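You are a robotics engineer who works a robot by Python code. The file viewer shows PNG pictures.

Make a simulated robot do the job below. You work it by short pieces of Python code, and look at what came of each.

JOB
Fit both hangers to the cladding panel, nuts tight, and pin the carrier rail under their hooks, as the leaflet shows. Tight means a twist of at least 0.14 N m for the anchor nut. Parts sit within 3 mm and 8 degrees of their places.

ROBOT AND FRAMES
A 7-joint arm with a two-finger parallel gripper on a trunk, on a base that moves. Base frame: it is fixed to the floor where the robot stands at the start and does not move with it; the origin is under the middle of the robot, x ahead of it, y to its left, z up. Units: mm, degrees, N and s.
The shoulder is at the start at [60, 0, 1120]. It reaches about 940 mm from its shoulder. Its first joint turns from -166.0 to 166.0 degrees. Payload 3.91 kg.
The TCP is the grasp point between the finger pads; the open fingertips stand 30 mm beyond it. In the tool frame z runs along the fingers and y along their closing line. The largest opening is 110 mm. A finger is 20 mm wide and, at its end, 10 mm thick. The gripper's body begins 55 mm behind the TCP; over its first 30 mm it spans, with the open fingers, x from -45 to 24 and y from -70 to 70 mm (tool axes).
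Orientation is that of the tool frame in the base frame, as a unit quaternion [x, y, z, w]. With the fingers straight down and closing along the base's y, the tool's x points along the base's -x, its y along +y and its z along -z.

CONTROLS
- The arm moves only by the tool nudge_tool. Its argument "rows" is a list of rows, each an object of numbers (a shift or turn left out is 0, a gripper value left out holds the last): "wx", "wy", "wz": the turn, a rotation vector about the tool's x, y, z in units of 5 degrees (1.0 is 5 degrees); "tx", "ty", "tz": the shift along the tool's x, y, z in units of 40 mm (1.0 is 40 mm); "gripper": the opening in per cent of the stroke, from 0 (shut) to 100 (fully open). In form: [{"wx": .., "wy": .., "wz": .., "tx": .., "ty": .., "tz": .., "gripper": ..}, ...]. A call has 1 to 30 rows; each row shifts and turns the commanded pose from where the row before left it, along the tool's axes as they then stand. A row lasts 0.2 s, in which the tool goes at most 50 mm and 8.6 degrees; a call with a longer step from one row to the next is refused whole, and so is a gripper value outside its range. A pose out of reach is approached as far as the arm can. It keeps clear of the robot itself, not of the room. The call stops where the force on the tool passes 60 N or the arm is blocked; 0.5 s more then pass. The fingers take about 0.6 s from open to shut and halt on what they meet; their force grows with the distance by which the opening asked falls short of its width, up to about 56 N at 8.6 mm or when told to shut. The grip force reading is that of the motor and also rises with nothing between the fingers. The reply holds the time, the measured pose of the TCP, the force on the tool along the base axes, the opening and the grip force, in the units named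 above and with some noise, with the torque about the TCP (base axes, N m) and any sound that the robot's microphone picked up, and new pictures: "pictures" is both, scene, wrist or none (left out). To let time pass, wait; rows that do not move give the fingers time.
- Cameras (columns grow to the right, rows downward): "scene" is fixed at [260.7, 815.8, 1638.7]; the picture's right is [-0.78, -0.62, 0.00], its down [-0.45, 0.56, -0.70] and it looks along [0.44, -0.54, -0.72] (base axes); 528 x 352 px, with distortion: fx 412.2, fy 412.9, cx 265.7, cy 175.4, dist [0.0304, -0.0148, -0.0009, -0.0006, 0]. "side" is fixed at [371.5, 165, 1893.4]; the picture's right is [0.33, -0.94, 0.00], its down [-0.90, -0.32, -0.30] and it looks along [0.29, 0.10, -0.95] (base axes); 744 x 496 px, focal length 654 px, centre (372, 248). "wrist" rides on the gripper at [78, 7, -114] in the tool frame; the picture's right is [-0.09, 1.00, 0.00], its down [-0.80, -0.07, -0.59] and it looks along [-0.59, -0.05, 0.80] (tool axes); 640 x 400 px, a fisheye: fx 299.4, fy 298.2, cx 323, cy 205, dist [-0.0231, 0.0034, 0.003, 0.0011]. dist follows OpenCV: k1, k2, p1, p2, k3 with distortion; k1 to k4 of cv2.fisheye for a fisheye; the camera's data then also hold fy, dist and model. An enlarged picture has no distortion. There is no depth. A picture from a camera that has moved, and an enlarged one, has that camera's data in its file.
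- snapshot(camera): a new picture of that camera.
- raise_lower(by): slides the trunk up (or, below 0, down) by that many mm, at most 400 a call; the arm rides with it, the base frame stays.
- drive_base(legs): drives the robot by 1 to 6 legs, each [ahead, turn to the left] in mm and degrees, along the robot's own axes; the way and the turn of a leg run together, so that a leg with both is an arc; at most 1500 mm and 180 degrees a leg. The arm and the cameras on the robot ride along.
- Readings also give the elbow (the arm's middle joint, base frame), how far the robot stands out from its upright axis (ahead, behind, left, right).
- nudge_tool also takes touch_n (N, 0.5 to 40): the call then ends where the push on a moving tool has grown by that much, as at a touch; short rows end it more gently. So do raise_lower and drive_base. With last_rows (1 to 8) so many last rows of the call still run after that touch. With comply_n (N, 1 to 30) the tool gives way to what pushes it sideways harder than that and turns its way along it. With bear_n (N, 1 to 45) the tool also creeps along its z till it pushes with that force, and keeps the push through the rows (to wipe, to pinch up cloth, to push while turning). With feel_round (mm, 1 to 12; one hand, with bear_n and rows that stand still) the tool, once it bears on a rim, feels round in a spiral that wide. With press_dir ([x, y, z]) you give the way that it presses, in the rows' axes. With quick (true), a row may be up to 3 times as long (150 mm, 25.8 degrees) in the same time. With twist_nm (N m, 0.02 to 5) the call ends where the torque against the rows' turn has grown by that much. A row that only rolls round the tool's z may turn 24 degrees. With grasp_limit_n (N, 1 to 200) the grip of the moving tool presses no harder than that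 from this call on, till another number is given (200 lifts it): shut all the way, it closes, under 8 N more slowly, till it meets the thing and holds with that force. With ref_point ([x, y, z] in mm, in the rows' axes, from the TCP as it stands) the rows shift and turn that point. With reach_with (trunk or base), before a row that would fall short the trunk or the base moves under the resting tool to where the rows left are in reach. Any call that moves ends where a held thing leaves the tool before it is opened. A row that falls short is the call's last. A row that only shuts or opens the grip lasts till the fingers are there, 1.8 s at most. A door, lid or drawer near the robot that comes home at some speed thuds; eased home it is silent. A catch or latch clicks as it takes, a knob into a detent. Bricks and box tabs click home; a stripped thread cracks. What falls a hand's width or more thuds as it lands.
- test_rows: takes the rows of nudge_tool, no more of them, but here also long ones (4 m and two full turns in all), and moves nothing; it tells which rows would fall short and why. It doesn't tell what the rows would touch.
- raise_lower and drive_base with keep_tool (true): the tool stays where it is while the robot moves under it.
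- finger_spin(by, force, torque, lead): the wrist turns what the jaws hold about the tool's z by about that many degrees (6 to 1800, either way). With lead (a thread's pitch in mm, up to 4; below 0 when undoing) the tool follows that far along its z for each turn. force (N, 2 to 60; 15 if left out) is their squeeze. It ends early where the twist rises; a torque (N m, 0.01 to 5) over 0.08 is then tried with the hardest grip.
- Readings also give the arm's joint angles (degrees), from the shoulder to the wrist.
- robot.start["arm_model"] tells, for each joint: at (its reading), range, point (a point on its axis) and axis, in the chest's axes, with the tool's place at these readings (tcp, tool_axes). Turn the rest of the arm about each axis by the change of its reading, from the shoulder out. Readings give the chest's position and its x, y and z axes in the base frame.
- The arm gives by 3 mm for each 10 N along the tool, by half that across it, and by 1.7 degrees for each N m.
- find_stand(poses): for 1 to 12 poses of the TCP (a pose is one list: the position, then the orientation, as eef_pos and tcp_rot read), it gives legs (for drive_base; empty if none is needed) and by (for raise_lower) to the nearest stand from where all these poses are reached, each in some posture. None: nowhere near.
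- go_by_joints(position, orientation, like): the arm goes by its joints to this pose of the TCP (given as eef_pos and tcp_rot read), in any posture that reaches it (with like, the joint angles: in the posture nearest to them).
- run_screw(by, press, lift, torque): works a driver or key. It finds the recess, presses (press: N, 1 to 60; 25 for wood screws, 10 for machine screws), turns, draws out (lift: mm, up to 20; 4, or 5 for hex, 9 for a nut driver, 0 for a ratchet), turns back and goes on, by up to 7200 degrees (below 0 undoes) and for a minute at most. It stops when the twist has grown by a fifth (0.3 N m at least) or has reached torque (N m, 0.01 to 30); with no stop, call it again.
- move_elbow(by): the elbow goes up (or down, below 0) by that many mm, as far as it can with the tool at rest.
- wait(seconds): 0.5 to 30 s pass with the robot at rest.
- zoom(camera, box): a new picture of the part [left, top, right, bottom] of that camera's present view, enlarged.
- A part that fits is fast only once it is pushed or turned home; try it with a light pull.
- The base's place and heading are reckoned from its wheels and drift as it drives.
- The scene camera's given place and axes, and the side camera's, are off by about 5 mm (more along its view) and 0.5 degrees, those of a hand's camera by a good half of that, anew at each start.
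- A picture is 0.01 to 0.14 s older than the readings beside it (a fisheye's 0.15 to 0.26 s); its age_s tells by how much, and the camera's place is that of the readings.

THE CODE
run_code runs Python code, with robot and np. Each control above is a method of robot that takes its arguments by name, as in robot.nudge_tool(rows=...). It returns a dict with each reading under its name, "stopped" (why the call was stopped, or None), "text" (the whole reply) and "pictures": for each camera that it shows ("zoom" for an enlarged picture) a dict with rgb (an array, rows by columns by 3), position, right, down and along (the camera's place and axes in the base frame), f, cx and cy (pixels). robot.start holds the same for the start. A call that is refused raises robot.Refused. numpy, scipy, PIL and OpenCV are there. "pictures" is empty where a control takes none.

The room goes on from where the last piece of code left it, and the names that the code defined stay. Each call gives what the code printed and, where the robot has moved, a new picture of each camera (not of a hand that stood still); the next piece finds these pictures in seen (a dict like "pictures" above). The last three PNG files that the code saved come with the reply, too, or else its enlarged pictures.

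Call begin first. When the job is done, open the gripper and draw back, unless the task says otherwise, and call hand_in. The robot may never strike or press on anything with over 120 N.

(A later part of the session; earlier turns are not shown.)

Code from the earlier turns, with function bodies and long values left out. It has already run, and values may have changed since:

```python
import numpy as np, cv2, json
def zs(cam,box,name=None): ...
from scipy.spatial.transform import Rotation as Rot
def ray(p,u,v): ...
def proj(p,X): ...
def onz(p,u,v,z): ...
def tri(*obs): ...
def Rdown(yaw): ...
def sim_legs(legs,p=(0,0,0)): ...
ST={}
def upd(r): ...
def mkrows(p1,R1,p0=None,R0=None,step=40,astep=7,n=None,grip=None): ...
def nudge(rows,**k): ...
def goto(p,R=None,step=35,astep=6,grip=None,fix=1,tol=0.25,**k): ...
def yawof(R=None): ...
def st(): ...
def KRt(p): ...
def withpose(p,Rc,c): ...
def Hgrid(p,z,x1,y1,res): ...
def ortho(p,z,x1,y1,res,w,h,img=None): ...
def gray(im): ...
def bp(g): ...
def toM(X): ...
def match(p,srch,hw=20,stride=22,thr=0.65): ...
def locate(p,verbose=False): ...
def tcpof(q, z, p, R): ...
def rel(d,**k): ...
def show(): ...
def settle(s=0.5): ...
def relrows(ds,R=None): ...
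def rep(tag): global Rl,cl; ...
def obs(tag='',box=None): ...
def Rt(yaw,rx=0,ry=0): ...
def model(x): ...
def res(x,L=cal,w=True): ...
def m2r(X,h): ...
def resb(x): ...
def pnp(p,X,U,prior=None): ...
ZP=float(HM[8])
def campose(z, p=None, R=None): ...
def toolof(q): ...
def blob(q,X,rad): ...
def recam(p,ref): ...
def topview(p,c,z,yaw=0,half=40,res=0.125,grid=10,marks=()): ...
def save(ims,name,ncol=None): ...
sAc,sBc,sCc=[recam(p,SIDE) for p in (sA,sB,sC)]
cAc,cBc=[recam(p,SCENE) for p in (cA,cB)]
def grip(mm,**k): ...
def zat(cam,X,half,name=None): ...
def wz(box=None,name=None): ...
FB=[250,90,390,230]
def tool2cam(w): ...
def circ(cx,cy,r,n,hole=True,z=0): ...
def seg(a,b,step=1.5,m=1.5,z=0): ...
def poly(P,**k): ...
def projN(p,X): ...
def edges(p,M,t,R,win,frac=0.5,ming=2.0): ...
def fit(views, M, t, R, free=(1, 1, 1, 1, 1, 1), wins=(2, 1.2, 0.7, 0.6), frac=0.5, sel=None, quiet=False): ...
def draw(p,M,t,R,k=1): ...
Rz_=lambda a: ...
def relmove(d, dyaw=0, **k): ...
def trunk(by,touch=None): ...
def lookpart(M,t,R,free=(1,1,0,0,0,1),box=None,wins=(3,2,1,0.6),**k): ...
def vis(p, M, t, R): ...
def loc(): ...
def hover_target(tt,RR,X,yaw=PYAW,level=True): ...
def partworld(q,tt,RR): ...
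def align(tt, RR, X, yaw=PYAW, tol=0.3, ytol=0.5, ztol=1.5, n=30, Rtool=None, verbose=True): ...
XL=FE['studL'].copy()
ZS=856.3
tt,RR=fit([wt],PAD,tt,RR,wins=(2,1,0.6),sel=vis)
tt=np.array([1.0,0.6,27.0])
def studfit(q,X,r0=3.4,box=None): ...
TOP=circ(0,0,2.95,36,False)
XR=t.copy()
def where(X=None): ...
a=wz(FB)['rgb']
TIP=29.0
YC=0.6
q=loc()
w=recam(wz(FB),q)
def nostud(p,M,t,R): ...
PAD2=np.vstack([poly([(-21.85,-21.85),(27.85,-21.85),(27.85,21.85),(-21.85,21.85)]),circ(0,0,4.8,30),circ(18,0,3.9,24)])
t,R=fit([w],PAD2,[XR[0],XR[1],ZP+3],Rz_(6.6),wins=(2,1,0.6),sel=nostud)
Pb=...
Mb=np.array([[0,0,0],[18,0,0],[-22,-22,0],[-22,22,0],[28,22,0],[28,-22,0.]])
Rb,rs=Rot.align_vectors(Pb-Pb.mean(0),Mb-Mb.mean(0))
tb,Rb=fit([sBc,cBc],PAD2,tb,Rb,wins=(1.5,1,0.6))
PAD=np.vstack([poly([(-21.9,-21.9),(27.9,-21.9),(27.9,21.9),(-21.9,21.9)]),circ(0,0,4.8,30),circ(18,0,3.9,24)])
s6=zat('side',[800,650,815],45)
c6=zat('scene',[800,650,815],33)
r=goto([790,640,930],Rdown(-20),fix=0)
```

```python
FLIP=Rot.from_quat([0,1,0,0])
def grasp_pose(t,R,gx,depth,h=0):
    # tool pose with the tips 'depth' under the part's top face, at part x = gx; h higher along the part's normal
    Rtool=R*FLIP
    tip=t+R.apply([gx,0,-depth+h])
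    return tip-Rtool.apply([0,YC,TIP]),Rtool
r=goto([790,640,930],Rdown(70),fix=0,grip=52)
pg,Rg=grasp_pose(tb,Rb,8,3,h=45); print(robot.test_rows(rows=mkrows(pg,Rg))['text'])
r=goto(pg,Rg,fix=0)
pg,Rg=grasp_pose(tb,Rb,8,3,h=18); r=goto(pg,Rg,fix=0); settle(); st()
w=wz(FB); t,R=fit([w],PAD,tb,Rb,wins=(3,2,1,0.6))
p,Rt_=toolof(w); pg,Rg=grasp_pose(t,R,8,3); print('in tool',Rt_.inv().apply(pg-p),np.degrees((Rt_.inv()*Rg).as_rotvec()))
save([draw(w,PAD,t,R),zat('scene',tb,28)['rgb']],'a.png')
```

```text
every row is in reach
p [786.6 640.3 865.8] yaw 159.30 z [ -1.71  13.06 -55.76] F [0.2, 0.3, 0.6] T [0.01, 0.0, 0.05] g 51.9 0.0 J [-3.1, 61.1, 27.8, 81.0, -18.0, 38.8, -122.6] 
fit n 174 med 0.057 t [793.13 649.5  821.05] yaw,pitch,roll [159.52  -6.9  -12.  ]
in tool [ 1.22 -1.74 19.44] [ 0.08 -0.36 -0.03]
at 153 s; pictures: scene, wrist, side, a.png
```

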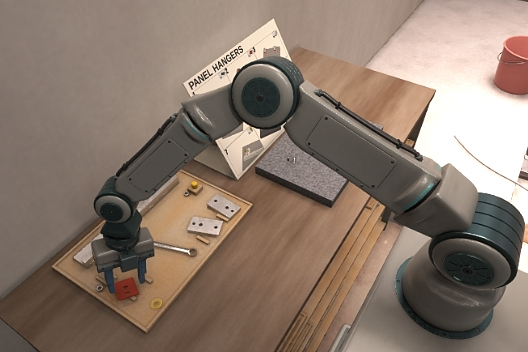

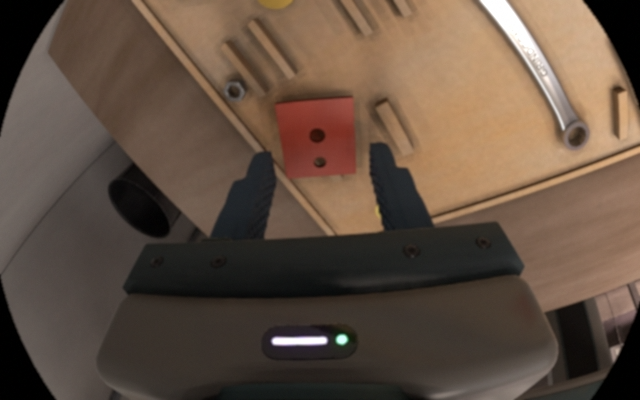

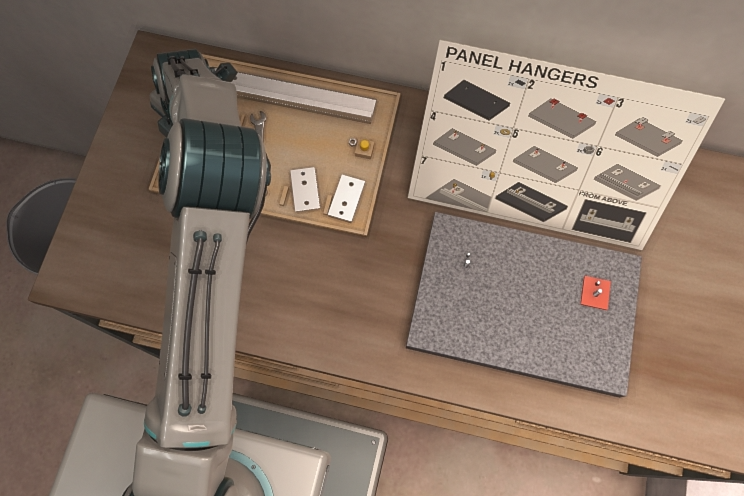

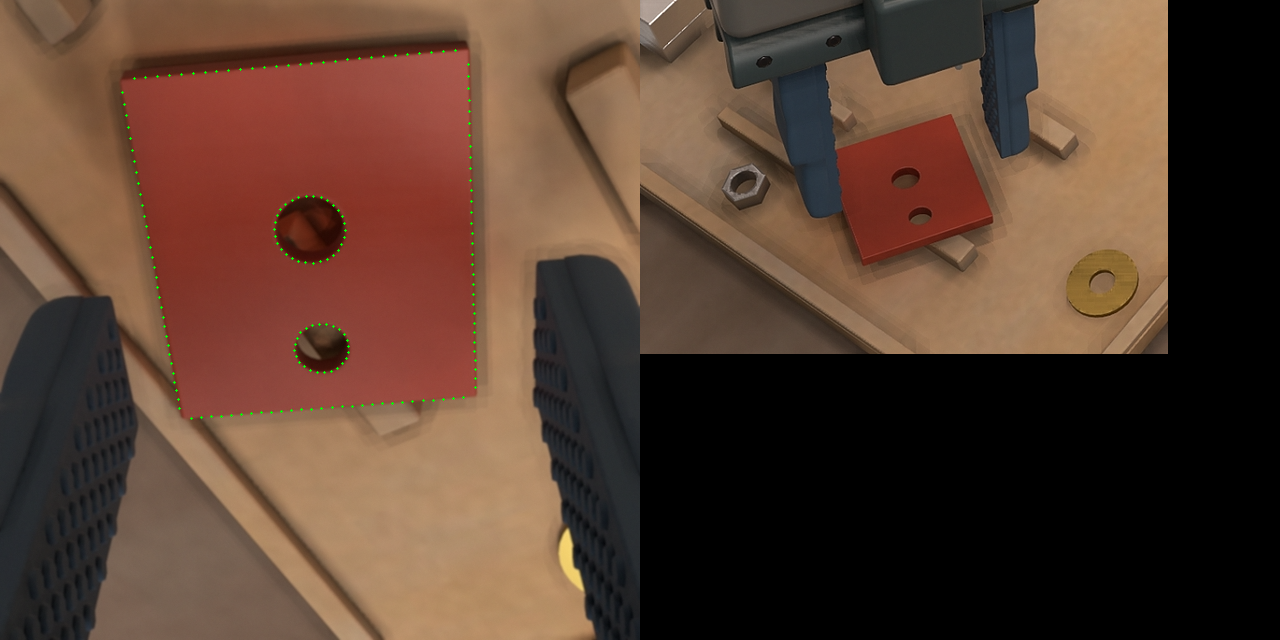

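```python
def tmove(d,w=(0,0,0),n=1,**k):
    d=np.array(d,float)/40/n; w=np.array(w,float)/5/n
    return nudge([dict(tx=float(d[0]),ty=float(d[1]),tz=float(d[2]),wx=float(w[0]),wy=float(w[1]),wz=float(w[2]))]*n,**k)
def inhand(M,t,R,box=None,**k):
    settle(); wt=tool2cam(zs('wrist',box or FB)); t,R=fit([wt],M,t,R,**k); return wt,t,R
tmove([1.2,-1.7,12])
wt,tt,RR=inhand(PAD,[8,YC,26+7.4],FLIP,wins=(3,2,1,0.6))
d=tt-[8,YC,26]; print(d)
r=tmove(d+[0,0,0.3],n=2,touch_n=3)
wt,tt,RR=inhand(PAD,[8,YC,26],FLIP,wins=(3,2,1,0.6)); st()
save([draw(wt,PAD,tt,RR),zat('scene',tb,28)['rgb']],'a.png')
```

```text
fit n 174 med 0.056 t [ 8.46 -0.12 33.01] yaw,pitch,roll [ 179.81    0.44 -179.69]
[ 0.46 -0.72  7.01]
STOP: stopped in row 2: the force on the tool changed by as much as was asked; the commanded pose now lies on the row's line, as far along as the tool got
fit n 174 med 0.060 t [ 7.59  1.27 26.51] yaw,pitch,roll [ 179.67    0.62 -179.49]
p [787.6 647.  846.4] yaw 159.30 z [ -1.71  13.06 -55.76] F [-0.7, 0.1, -0.4] T [-0.02, -0.02, 0.01] g 51.9 0.6 J [-4.1, 63.6, 27.3, 79.2, -18.5, 38.0, -122.4]
at 156 s; pictures: scene, wrist, side, a.png
```

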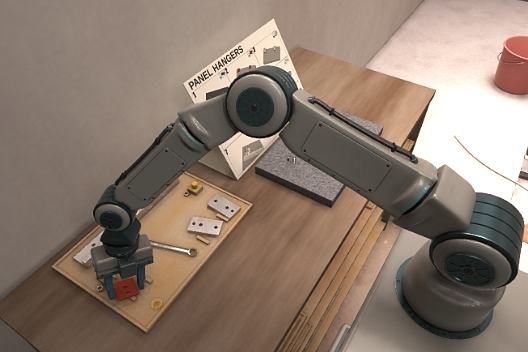

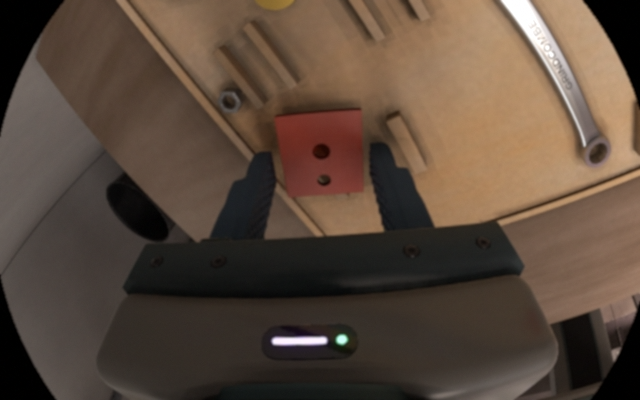

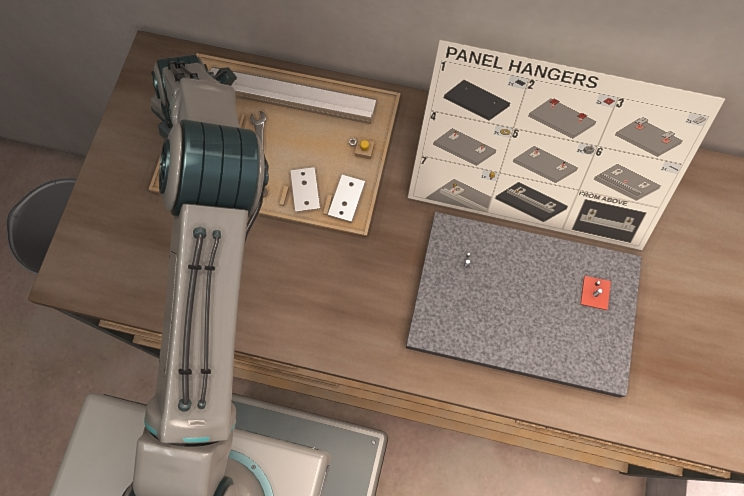

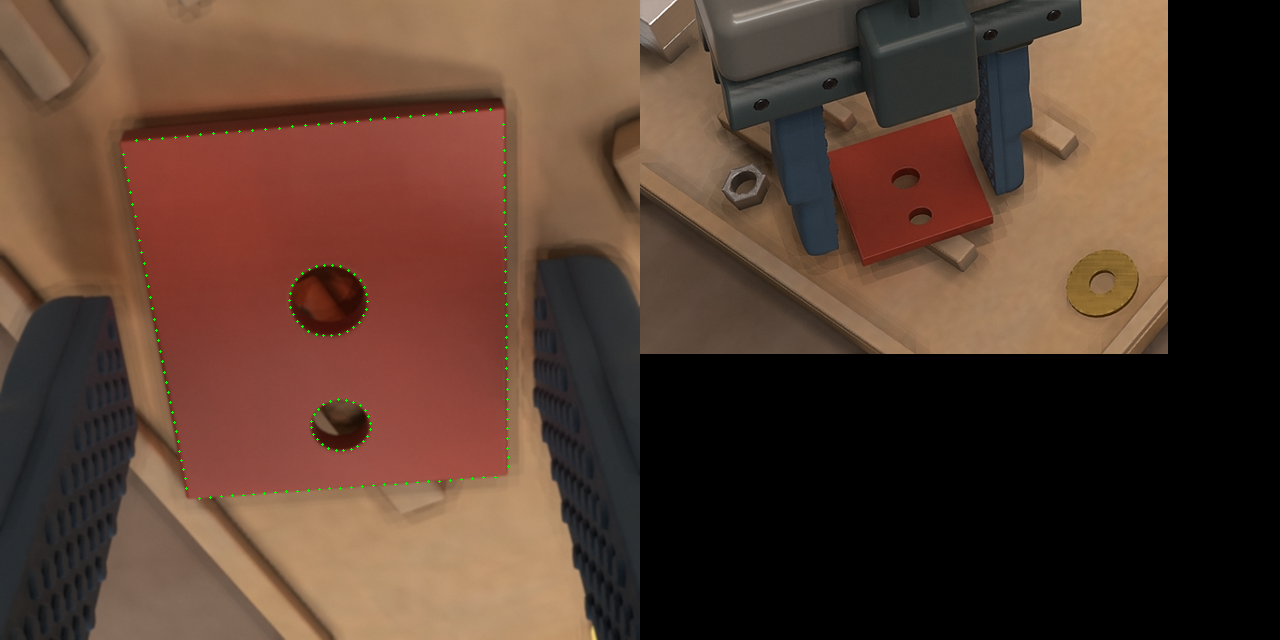

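```python
r=grip(0,grasp_limit_n=25); settle(); st()
r=relmove([0,0,20]); 
wt,tt,RR=inhand(PAD,tt,RR,wins=(2,1,0.6),sel=vis); st()
save([draw(wt,PAD,tt,RR),zat('scene',tb+[0,0,15],28)['rgb']],'a.png')
```

```text
p [787.7 647.3 846.2] yaw 159.32 z [ -1.8   13.19 -55.73] F [0.2, 0.0, 0.4] T [-0.01, 0.02, 0.03] g 43.7 21.4 J [-4.2, 63.6, 27.3, 79.1, -18.5, 38.1, -122.3] 
fit n 130 med 0.037 t [ 8.02  0.69 24.6 ] yaw,pitch,roll [179.86  -0.63 178.46]
p [787.6 646.7 865. ] yaw 159.30 z [ -1.71  13.06 -55.76] F [-0.3, -0.2, 0.4] T [0.01, 0.04, 0.0] g 43.7 20.3 J [-3.7, 61.5, 27.9, 80.1, -18.2, 39.3, -122.1]
at 159 s; pictures: scene, wrist, side, a.png
```

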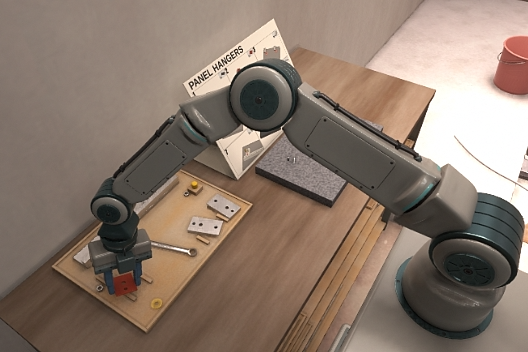

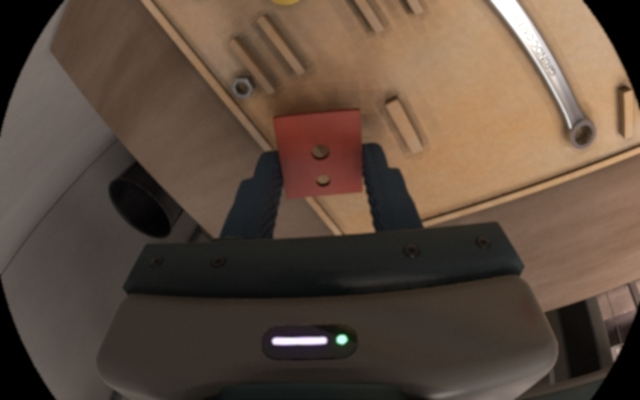

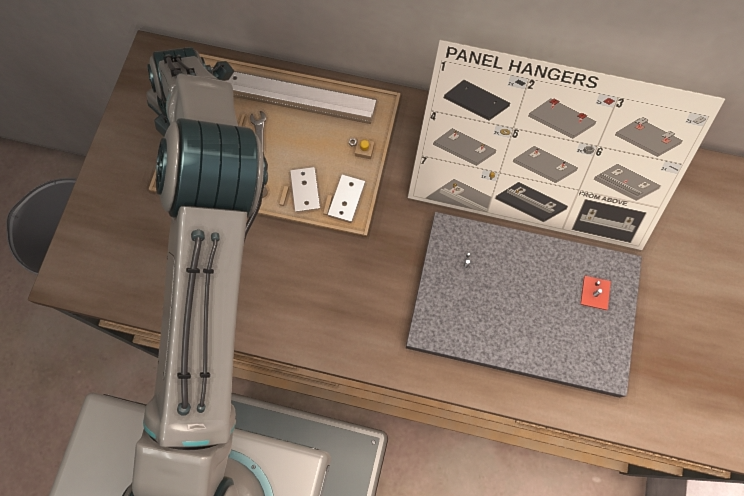

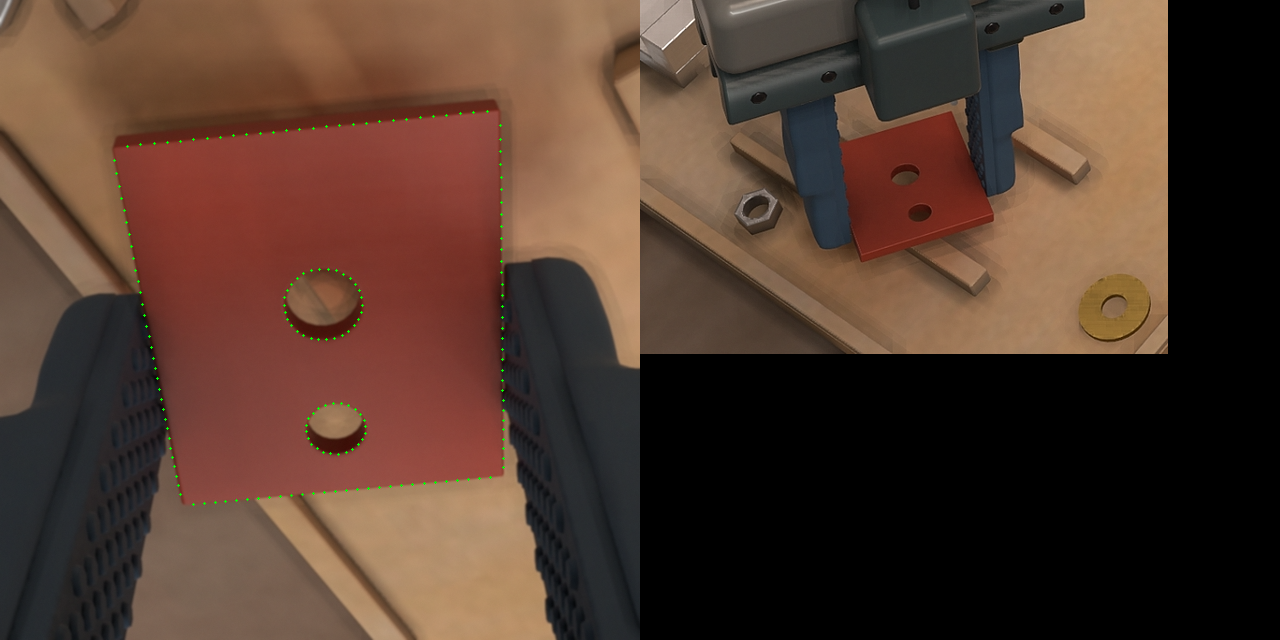

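```python
r=goto([785,645,935],fix=0)
r=goto([760,560,940],Rdown(90),fix=0)
r=goto([735,380,940],Rdown(6.5),fix=0)
p,R=hover_target(tt,RR,[XL[0],XL[1],ZS+3+15])
r=goto(p+[0,0,30],R,fix=0); r=goto(p+[44,-25,0],R,fix=0)
ZZ=[]
for d in ([0,25,0],[0,25,0],None):
    q=loc(); z,t=studfit(q,np.r_[XL[:2],ZS],r0=2.95); ZZ.append(z)
    if d: relmove(d)
t,_=fit(ZZ,TOP,t,Rz_(0),free=(1,1,1,0,0,0),wins=(0.8,0.6),frac=0.7); print(XL,XR)
XL=(t+XL)/2
r=goto(p,R,fix=0)
wt,tt,RR=inhand(PAD,tt,RR,wins=(2,1,0.6),sel=vis)
q=align(tt,RR,[XL[0]-0.25,XL[1],ZS+3+4.5],verbose=False); q,t=where(XL)
save([draw(ZZ[1],TOP,XL,Rz_(0)),wz(FB)['rgb']],'a.png')
```

```text
fit n 36 med 0.030 t [731.99 110.72 856.3 ] yaw,pitch,roll [0. 0. 0.]
fit n 36 med 0.034 t [731.98 110.63 856.3 ] yaw,pitch,roll [0. 0. 0.]
fit n 36 med 0.035 t [731.98 110.59 856.3 ] yaw,pitch,roll [0. 0. 0.]
fit n 108 med 0.028 t [731.9  110.64 856.79] yaw,pitch,roll [0. 0. 0.]
[731.87 110.63 856.39] [ 756.57 -107.17  856.76]
fit n 129 med 0.032 t [ 7.77  0.69 25.32] yaw,pitch,roll [179.95  -0.11 178.04]
part [731.71 110.69 863.88] yaw 6.69 off [-0.17  0.06  7.29] F [0.3, 0.6, -0.3] g 43.7
at 188 s; pictures: scene, wrist, side, a.png
```

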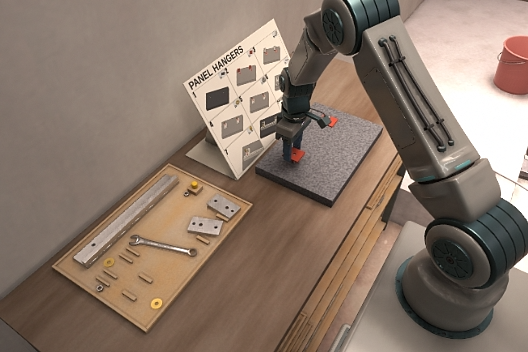

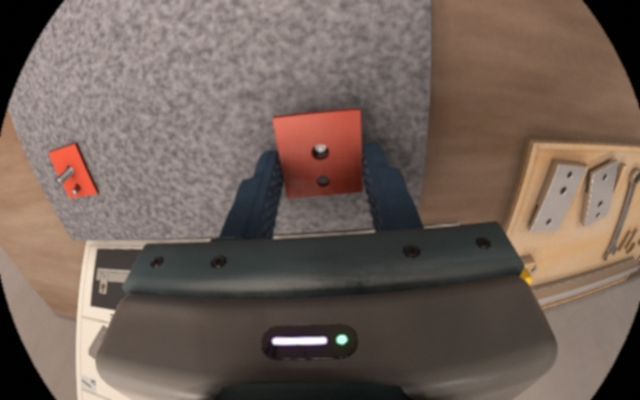

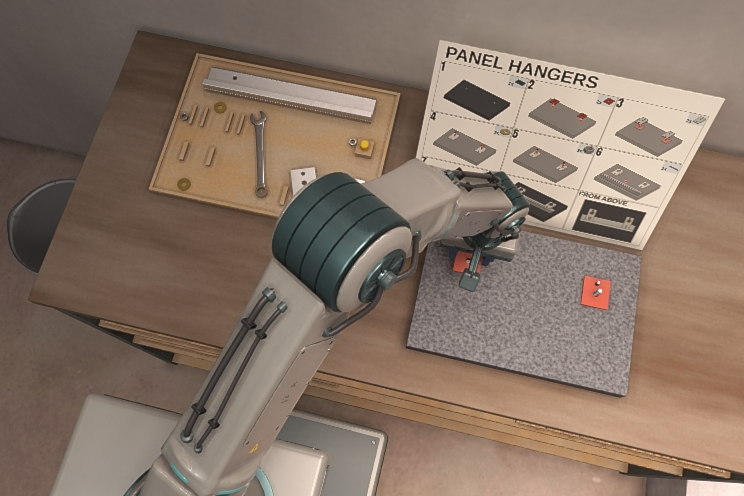

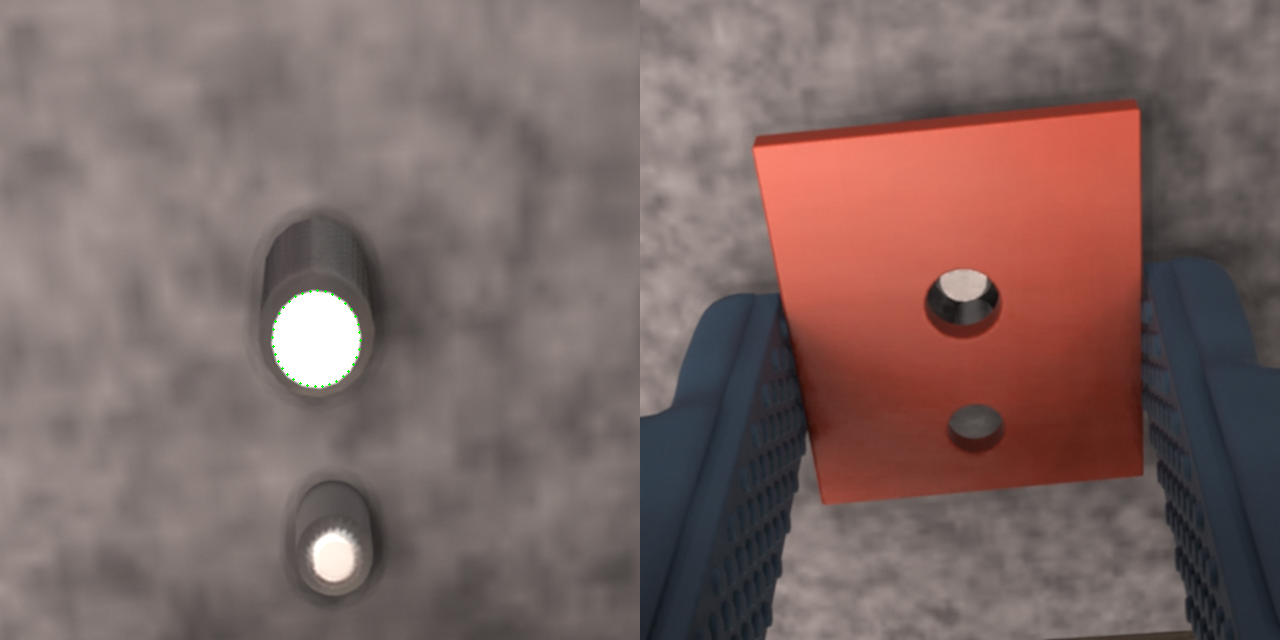

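```python
XL=np.array([731.9,110.64,856.78]); ZS=856.77
r=trunk(-12,touch=3); q,t=where(XL); a=wz(FB)['rgb']
if not r['stopped']:
    r=trunk(-22,touch=3); q,t=where(XL)
print('above panel',t[2]-ZP,'tips',toolof(q)[0][2]-TIP-ZP)
save([a,wz(FB)['rgb']],'a.png')
```

```text
part [731.6  110.49 852.13] yaw 6.69 off [-0.3  -0.15 -4.65] F [0.8, 0.8, 0.3] g 43.7
STOP: the force on the tool changed by as much as was asked; the commanded pose is now the measured one
part [731.8  110.79 835.09] yaw 6.70 off [ -0.1    0.15 -21.69] F [0.3, 0.3, 1.0] g 43.7
above panel 3.6594292354327536 tips -0.0030816552828127897
at 192 s; pictures: scene, wrist, side, a.png
```

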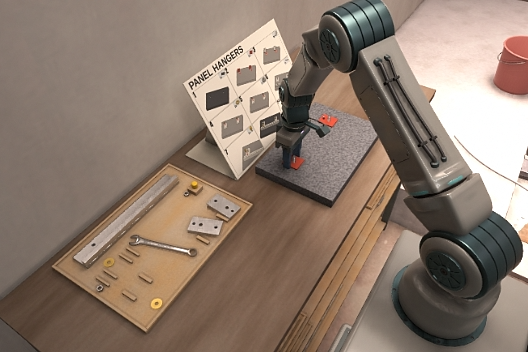

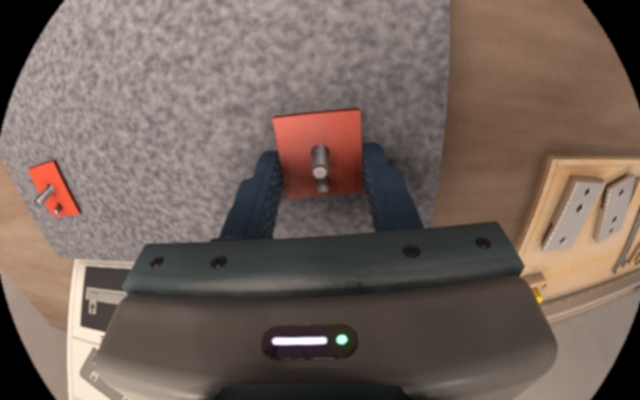

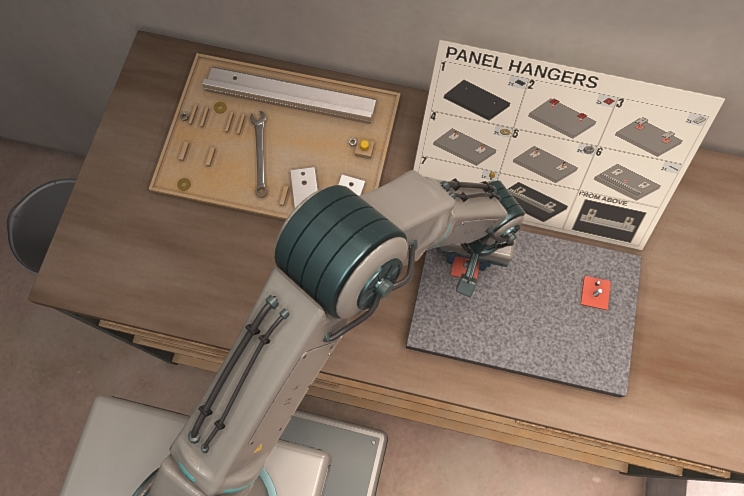

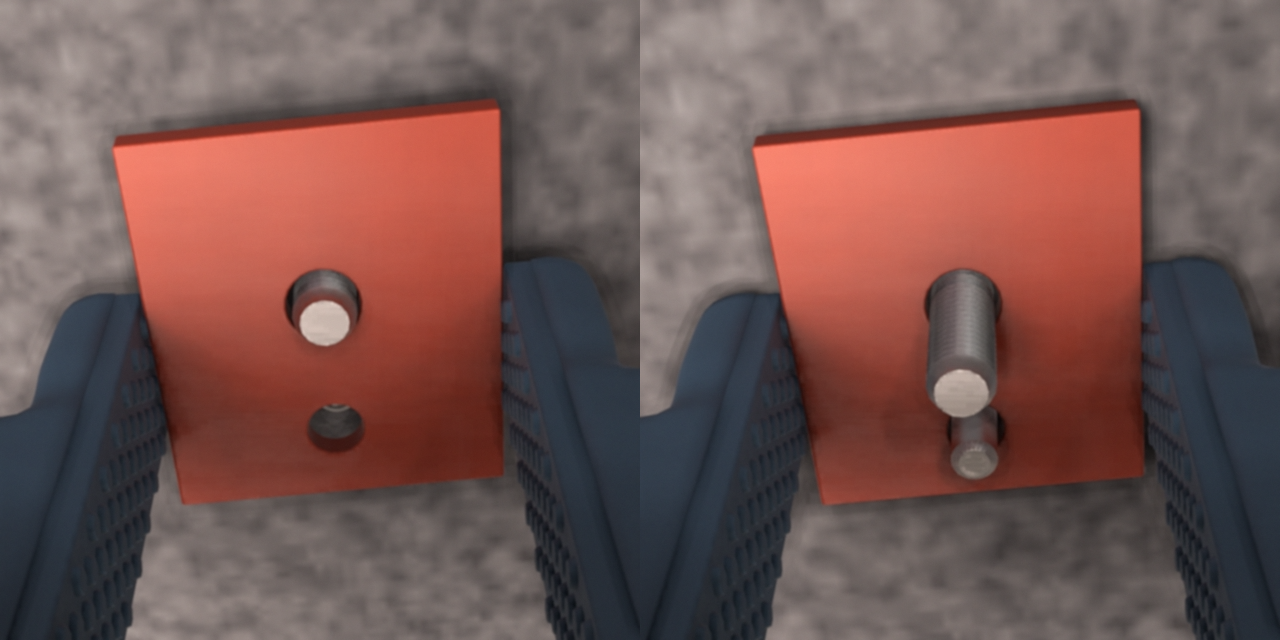

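```python
r=grip(54); r=trunk(36); q=loc(); w=recam(wz(FB),q)
t,R=fit([w],PAD,[XL[0],XL[1],ZP+3],Rz_(6.6),wins=(2,1,0.6),sel=nostud); print(t-XL,t[2]-ZP, ST['r']['trunk travel left (down, up)'])
save([draw(w,PAD,t,R)],'b.png')
HANG=np.vstack([poly([(-51.6,-21.6),(27.6,-21.6),(27.6,21.6),(-51.6,21.6)]),circ(0,0,5,30),circ(18,0,4,24),circ(-39,0,4.6,26)])
th1,Rh1=fit([sAc,cAc],HANG,[786.5,425.6,821],Rz_(27.5),wins=(1.5,1,0.6))
th2,Rh2=fit([sAc,cAc],HANG,[772.8,344.1,821],Rz_(182.2),wins=(1.5,1,0.6))
save([topview(sAc,(780,370),817.5,0,half=75,res=0.2),topview(cAc,(780,370),817.5,0,half=75,res=0.2)],'a.png')
```

```text
fit n 125 med 0.038 t [731.72 110.69 834.52] yaw,pitch,roll [ 6.87 -0.23  0.08]
[ -0.18   0.05 -22.26] 3.0954836273317596 [-583.0, 27.0]
fit n 472 med 0.097 t [786.29 425.4  821.52] yaw,pitch,roll [27.84  0.23  0.38]
fit n 472 med 0.121 t [772.87 344.2  821.41] yaw,pitch,roll [-177.79    0.     -0.16]
at 194 s; pictures: scene, wrist, side, b.png, a.png
```

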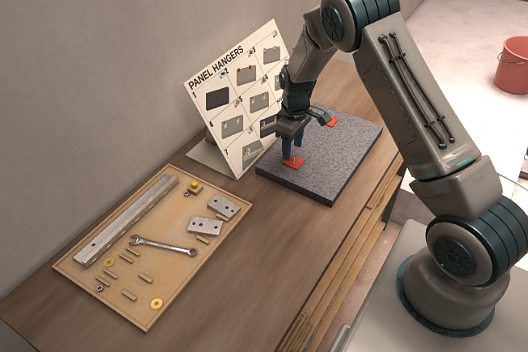

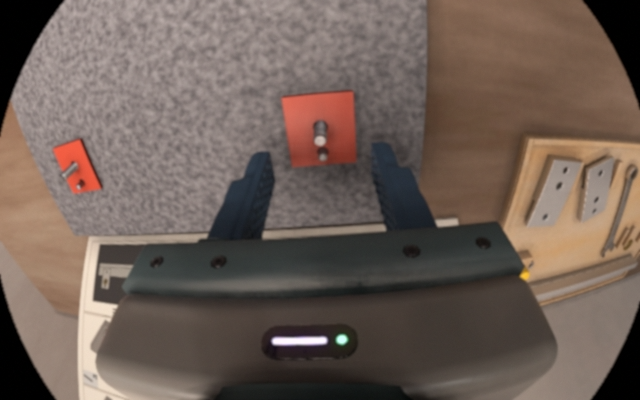

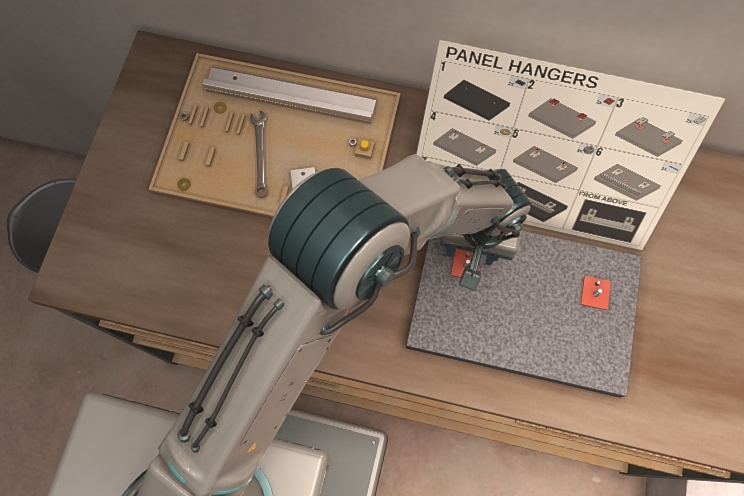

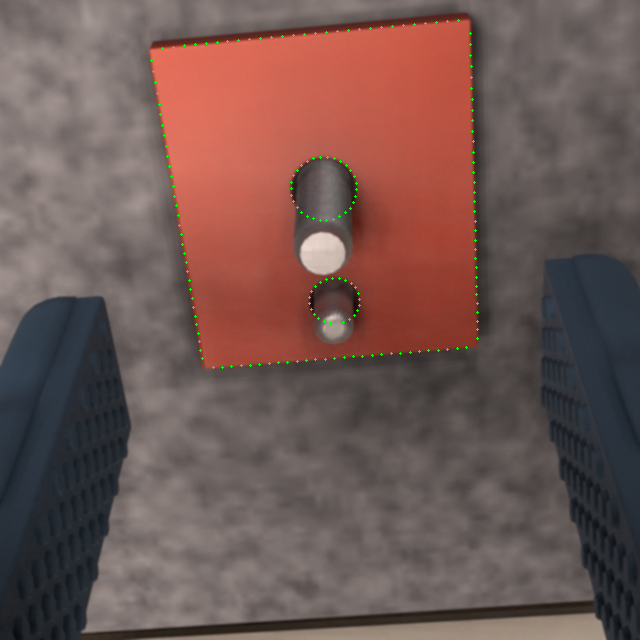

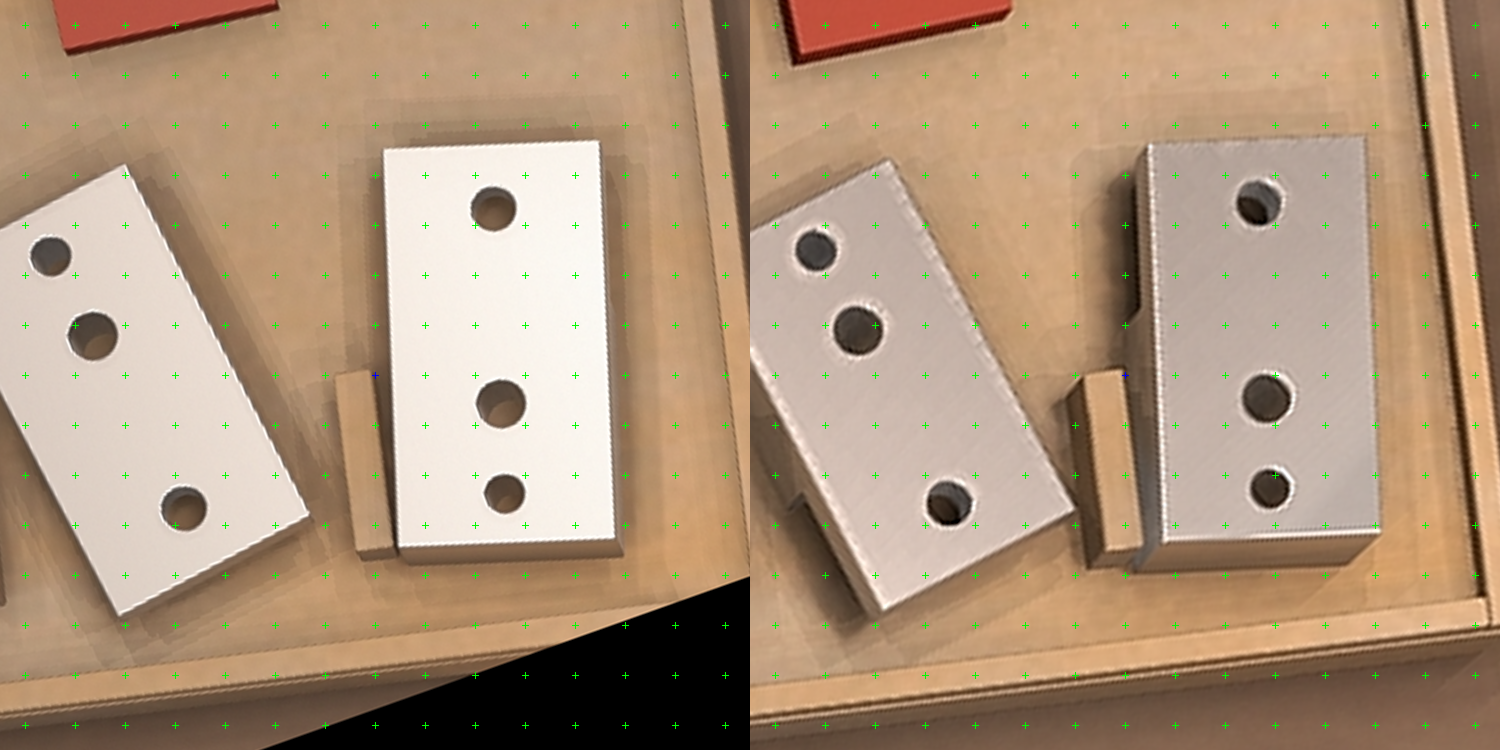

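```python
FB2=[230,45,410,225]
def center_on(M,t,R,gx,box,tol=0.7,n=8,yawtol=0.6,toolyaw=None,gy=0,wins=(3,2,1,0.6),free=(1,1,0,0,0,1),sel=None):
    # t: part pose in the frame in which the tips stand TIP beyond the tool's origin
    for i in range(n):
        w,t,R,p,Rt_=lookpart(M,t,R,box=box,wins=wins,free=free,quiet=True,sel=sel)
        tip=p+Rt_.apply([0,YC,TIP]); e=t+R.apply([gx,gy,0])-tip
        ey=((R.as_euler('ZYX',degrees=True)[0] if toolyaw is None else toolyaw)-yawof(Rt_)+180)%360-180
        print(i,'part',t,'%.2f'%R.as_euler('ZYX',degrees=True)[0],'e',e,'ey %.2f'%ey)
        if np.hypot(*e[:2])<tol and abs(ey)<yawtol: break
        if abs(ey)>=yawtol: nudge(mkrows(p+[e[0],e[1],0],Rdown(yawof(Rt_)+ey),p0=p,R0=Rt_))
        else: nudge(relrows([[e[0]*0.7,e[1]*0.7,3],[0,0,-3]]) if np.hypot(*e[:2])<2 else relrows([[e[0],e[1],0]]))
    return w,t,R,e
r=goto([731,110,945],fix=0)
r=goto([750,380,945],Rdown(20),fix=0,grip=52)
pg,Rg=grasp_pose(th1,Rz_(27.8),11,0,h=16)
r=goto(pg+[0,0,30],Rg,fix=0); r=goto(pg,Rg,fix=0)
w,t,R,e=center_on(HANG,th1,Rz_(27.8),11,FB2)
fit([w],HANG,t,R,wins=(1,0.6))
save([draw(w,HANG,t,R),zat('scene',th1,28)['rgb']],'a.png')
```

```text
0 part [787.56 426.93 821.52] 27.78 e [  1.77  -2.1  -15.01] ey -0.13
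1 part [787.   427.48 821.52] 27.71 e [  0.65  -0.47 -15.48] ey -0.11
2 part [788.14 425.61 821.52] 27.80 e [ -1.2    0.6  -16.01] ey -0.11
3 part [788.14 425.6  821.52] 27.80 e [ -0.72   0.38 -16.16] ey -0.11
4 part [787.   426.46 821.52] 27.91 e [  0.36  -0.03 -16.  ] ey -0.11
fit n 236 med 0.044 t [787.07 426.48 821.26] yaw,pitch,roll [27.93 -0.3   0.06]
at 204 s; pictures: scene, wrist, side, a.png
```

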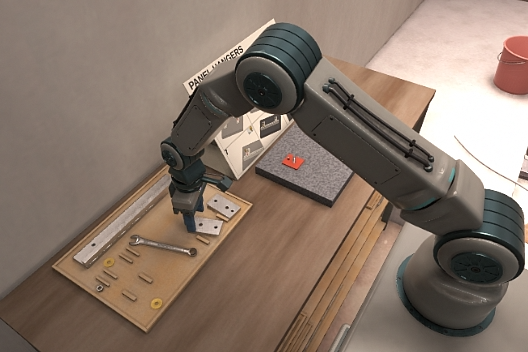

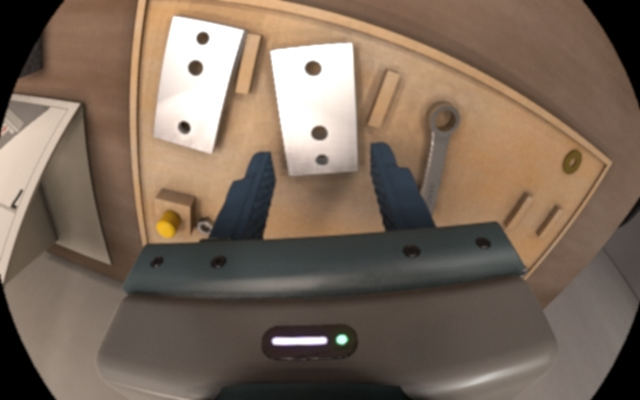

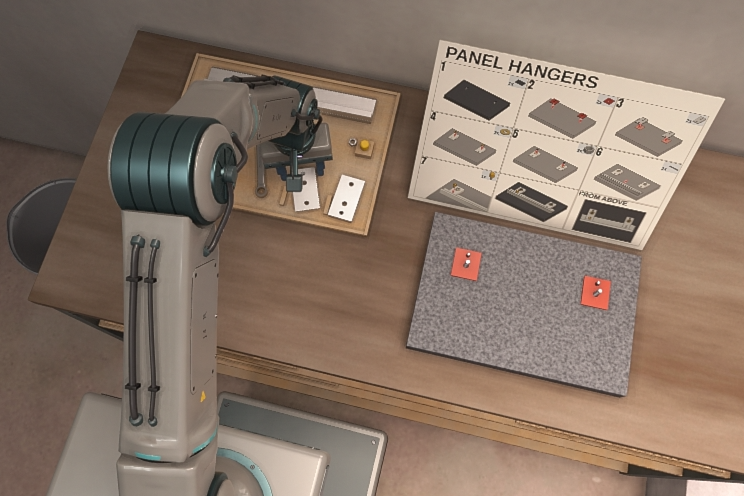

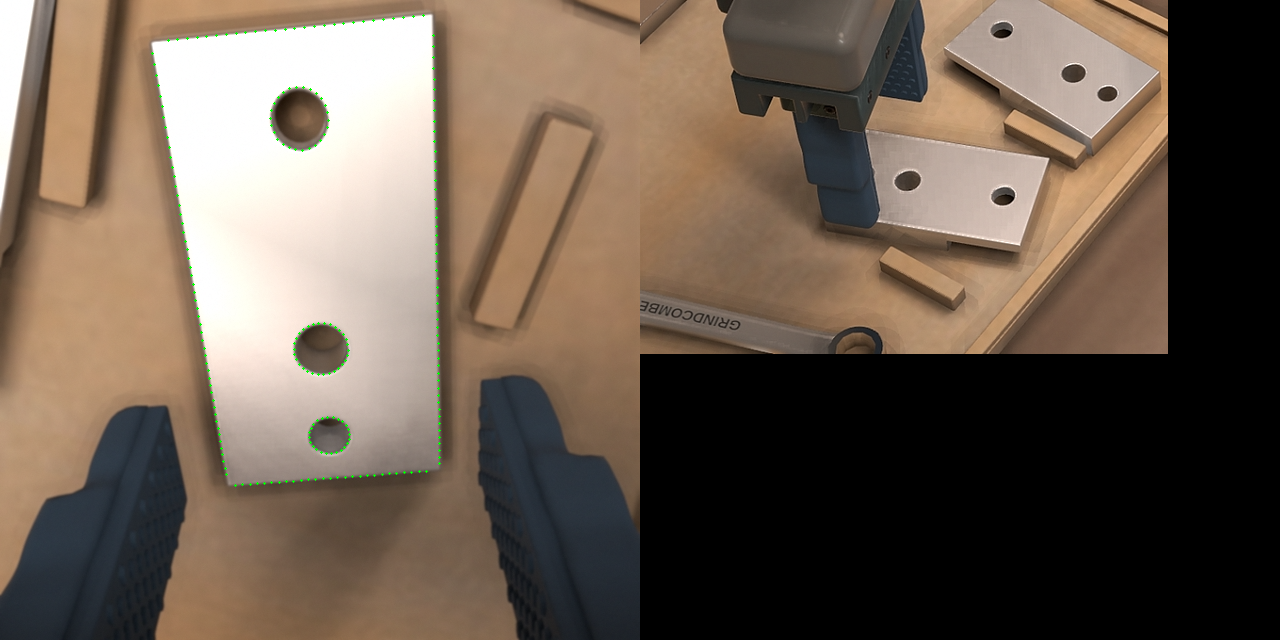

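```python
r=trunk(-24.5,touch=4); st()
if not r['stopped']:
    r=grip(0,grasp_limit_n=35); settle(); st()
    r=trunk(24.5)
    wt,tt,RR=inhand(HANG,[11,YC,21],FLIP,box=FB2,wins=(3,2,1,0.6),sel=vis); st(); print(ST['r']['mean force'])
    save([draw(wt,HANG,tt,RR),zat('scene',th1+[0,0,15],28)['rgb']],'a.png')
```

```text
p [796.8 430.9 843.2] yaw 27.91 z [ -0.06   0.22 -57.3 ] F [0.6, 0.8, -0.7] T [-0.03, 0.01, -0.01] g 52.8 0.1 J [-10.5, 53.3, -8.7, 92.9, 12.7, 34.7, -27.4] 
p [796.2 430.1 840.6] yaw 28.02 z [  0.25  -0.06 -57.3 ] F [-0.3, 1.0, -0.4] T [0.0, -0.01, -0.01] g 43.8 32.5 J [-10.9, 53.2, -8.9, 93.2, 12.5, 34.3, -27.1] 
fit n 198 med 0.050 t [11.31  0.55 20.24] yaw,pitch,roll [ 179.96   -0.01 -179.3 ]
p [796.1 431.3 865.6] yaw 28.02 z [  0.36  -0.03 -57.3 ] F [0.5, 0.2, -0.7] T [0.03, -0.01, 0.0] g 43.8 33.1 J [-10.6, 52.8, -8.6, 93.3, 11.8, 34.5, -26.6] 
[-0.19, 0.07, -0.94]
at 209 s; pictures: scene, wrist, side, a.png
```

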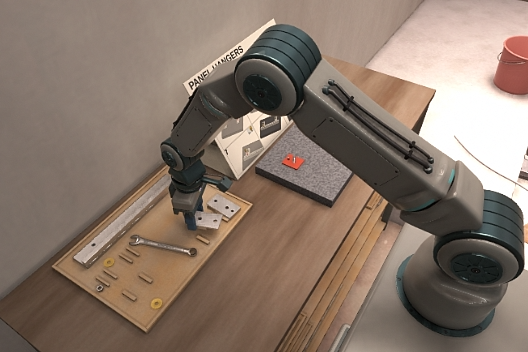

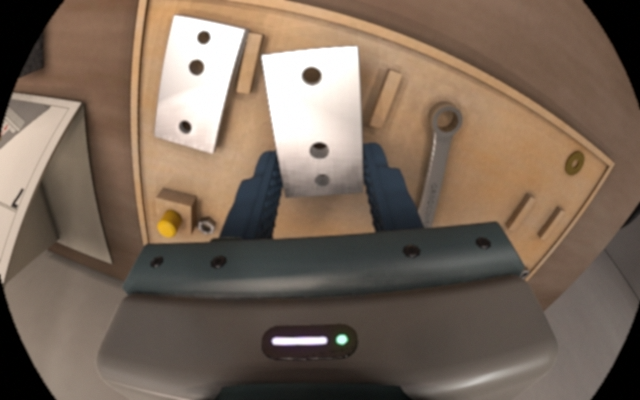

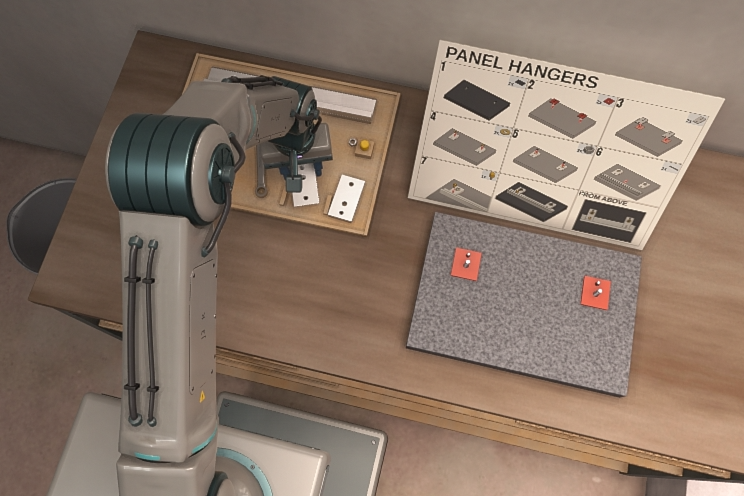

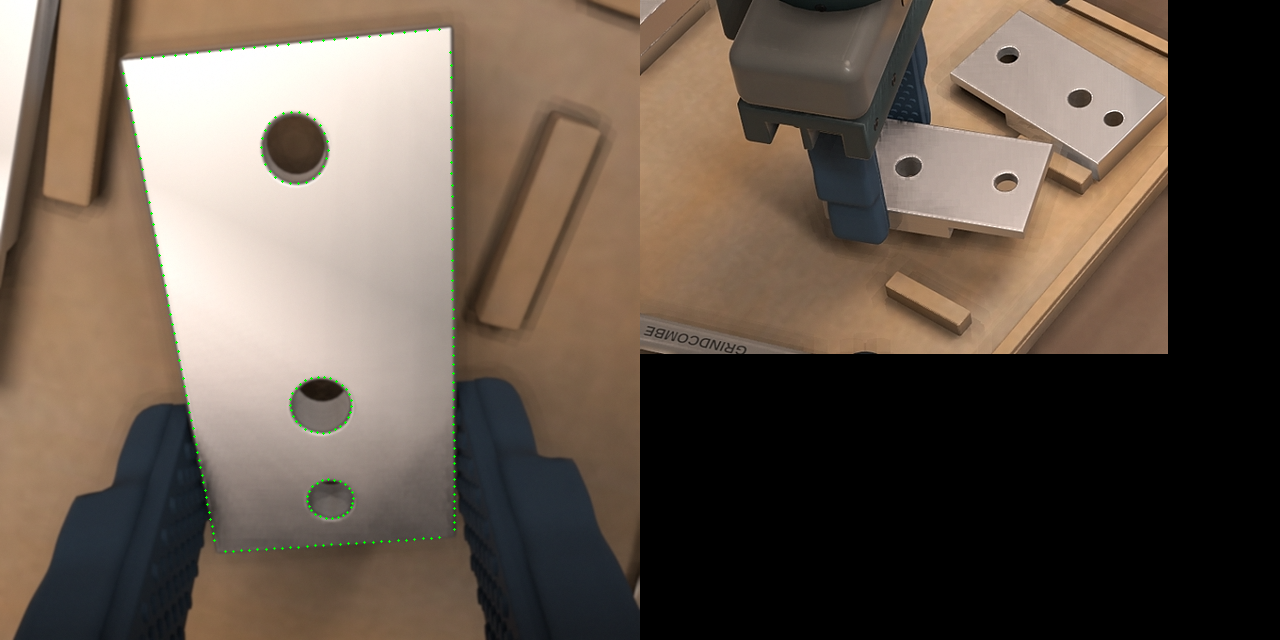

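```python
r=goto([796,431,945],fix=0)
r=goto([745,380,950],Rdown(6.5),fix=0)
p,R=hover_target(tt,RR,[XR[0],XR[1],ZS+11+12])
r=goto(p+[0,0,35],R,fix=0); r=goto(p,R,fix=0)
wt,tt,RR=inhand(HANG,tt,RR,box=FB2,wins=(2,1,0.6),sel=vis)
q=align(tt,RR,[XR[0]-0.15,XR[1],ZS+11+4.5],verbose=False); q,t=where(XR); print(q['n'],q['err'])
save([draw(wt,HANG,tt,RR),q['rgb']],'a.png')
```

```text
fit n 198 med 0.053 t [11.29  0.6  20.19] yaw,pitch,roll [ 179.88    0.21 -178.99]
part [ 756.14 -107.16  871.65] yaw 6.53 off [-0.43  0.   14.89] F [-0.1, -1.0, 0.0] g 43.8
186 0.06082056900639543
at 243 s; pictures: scene, wrist, side, a.png
```

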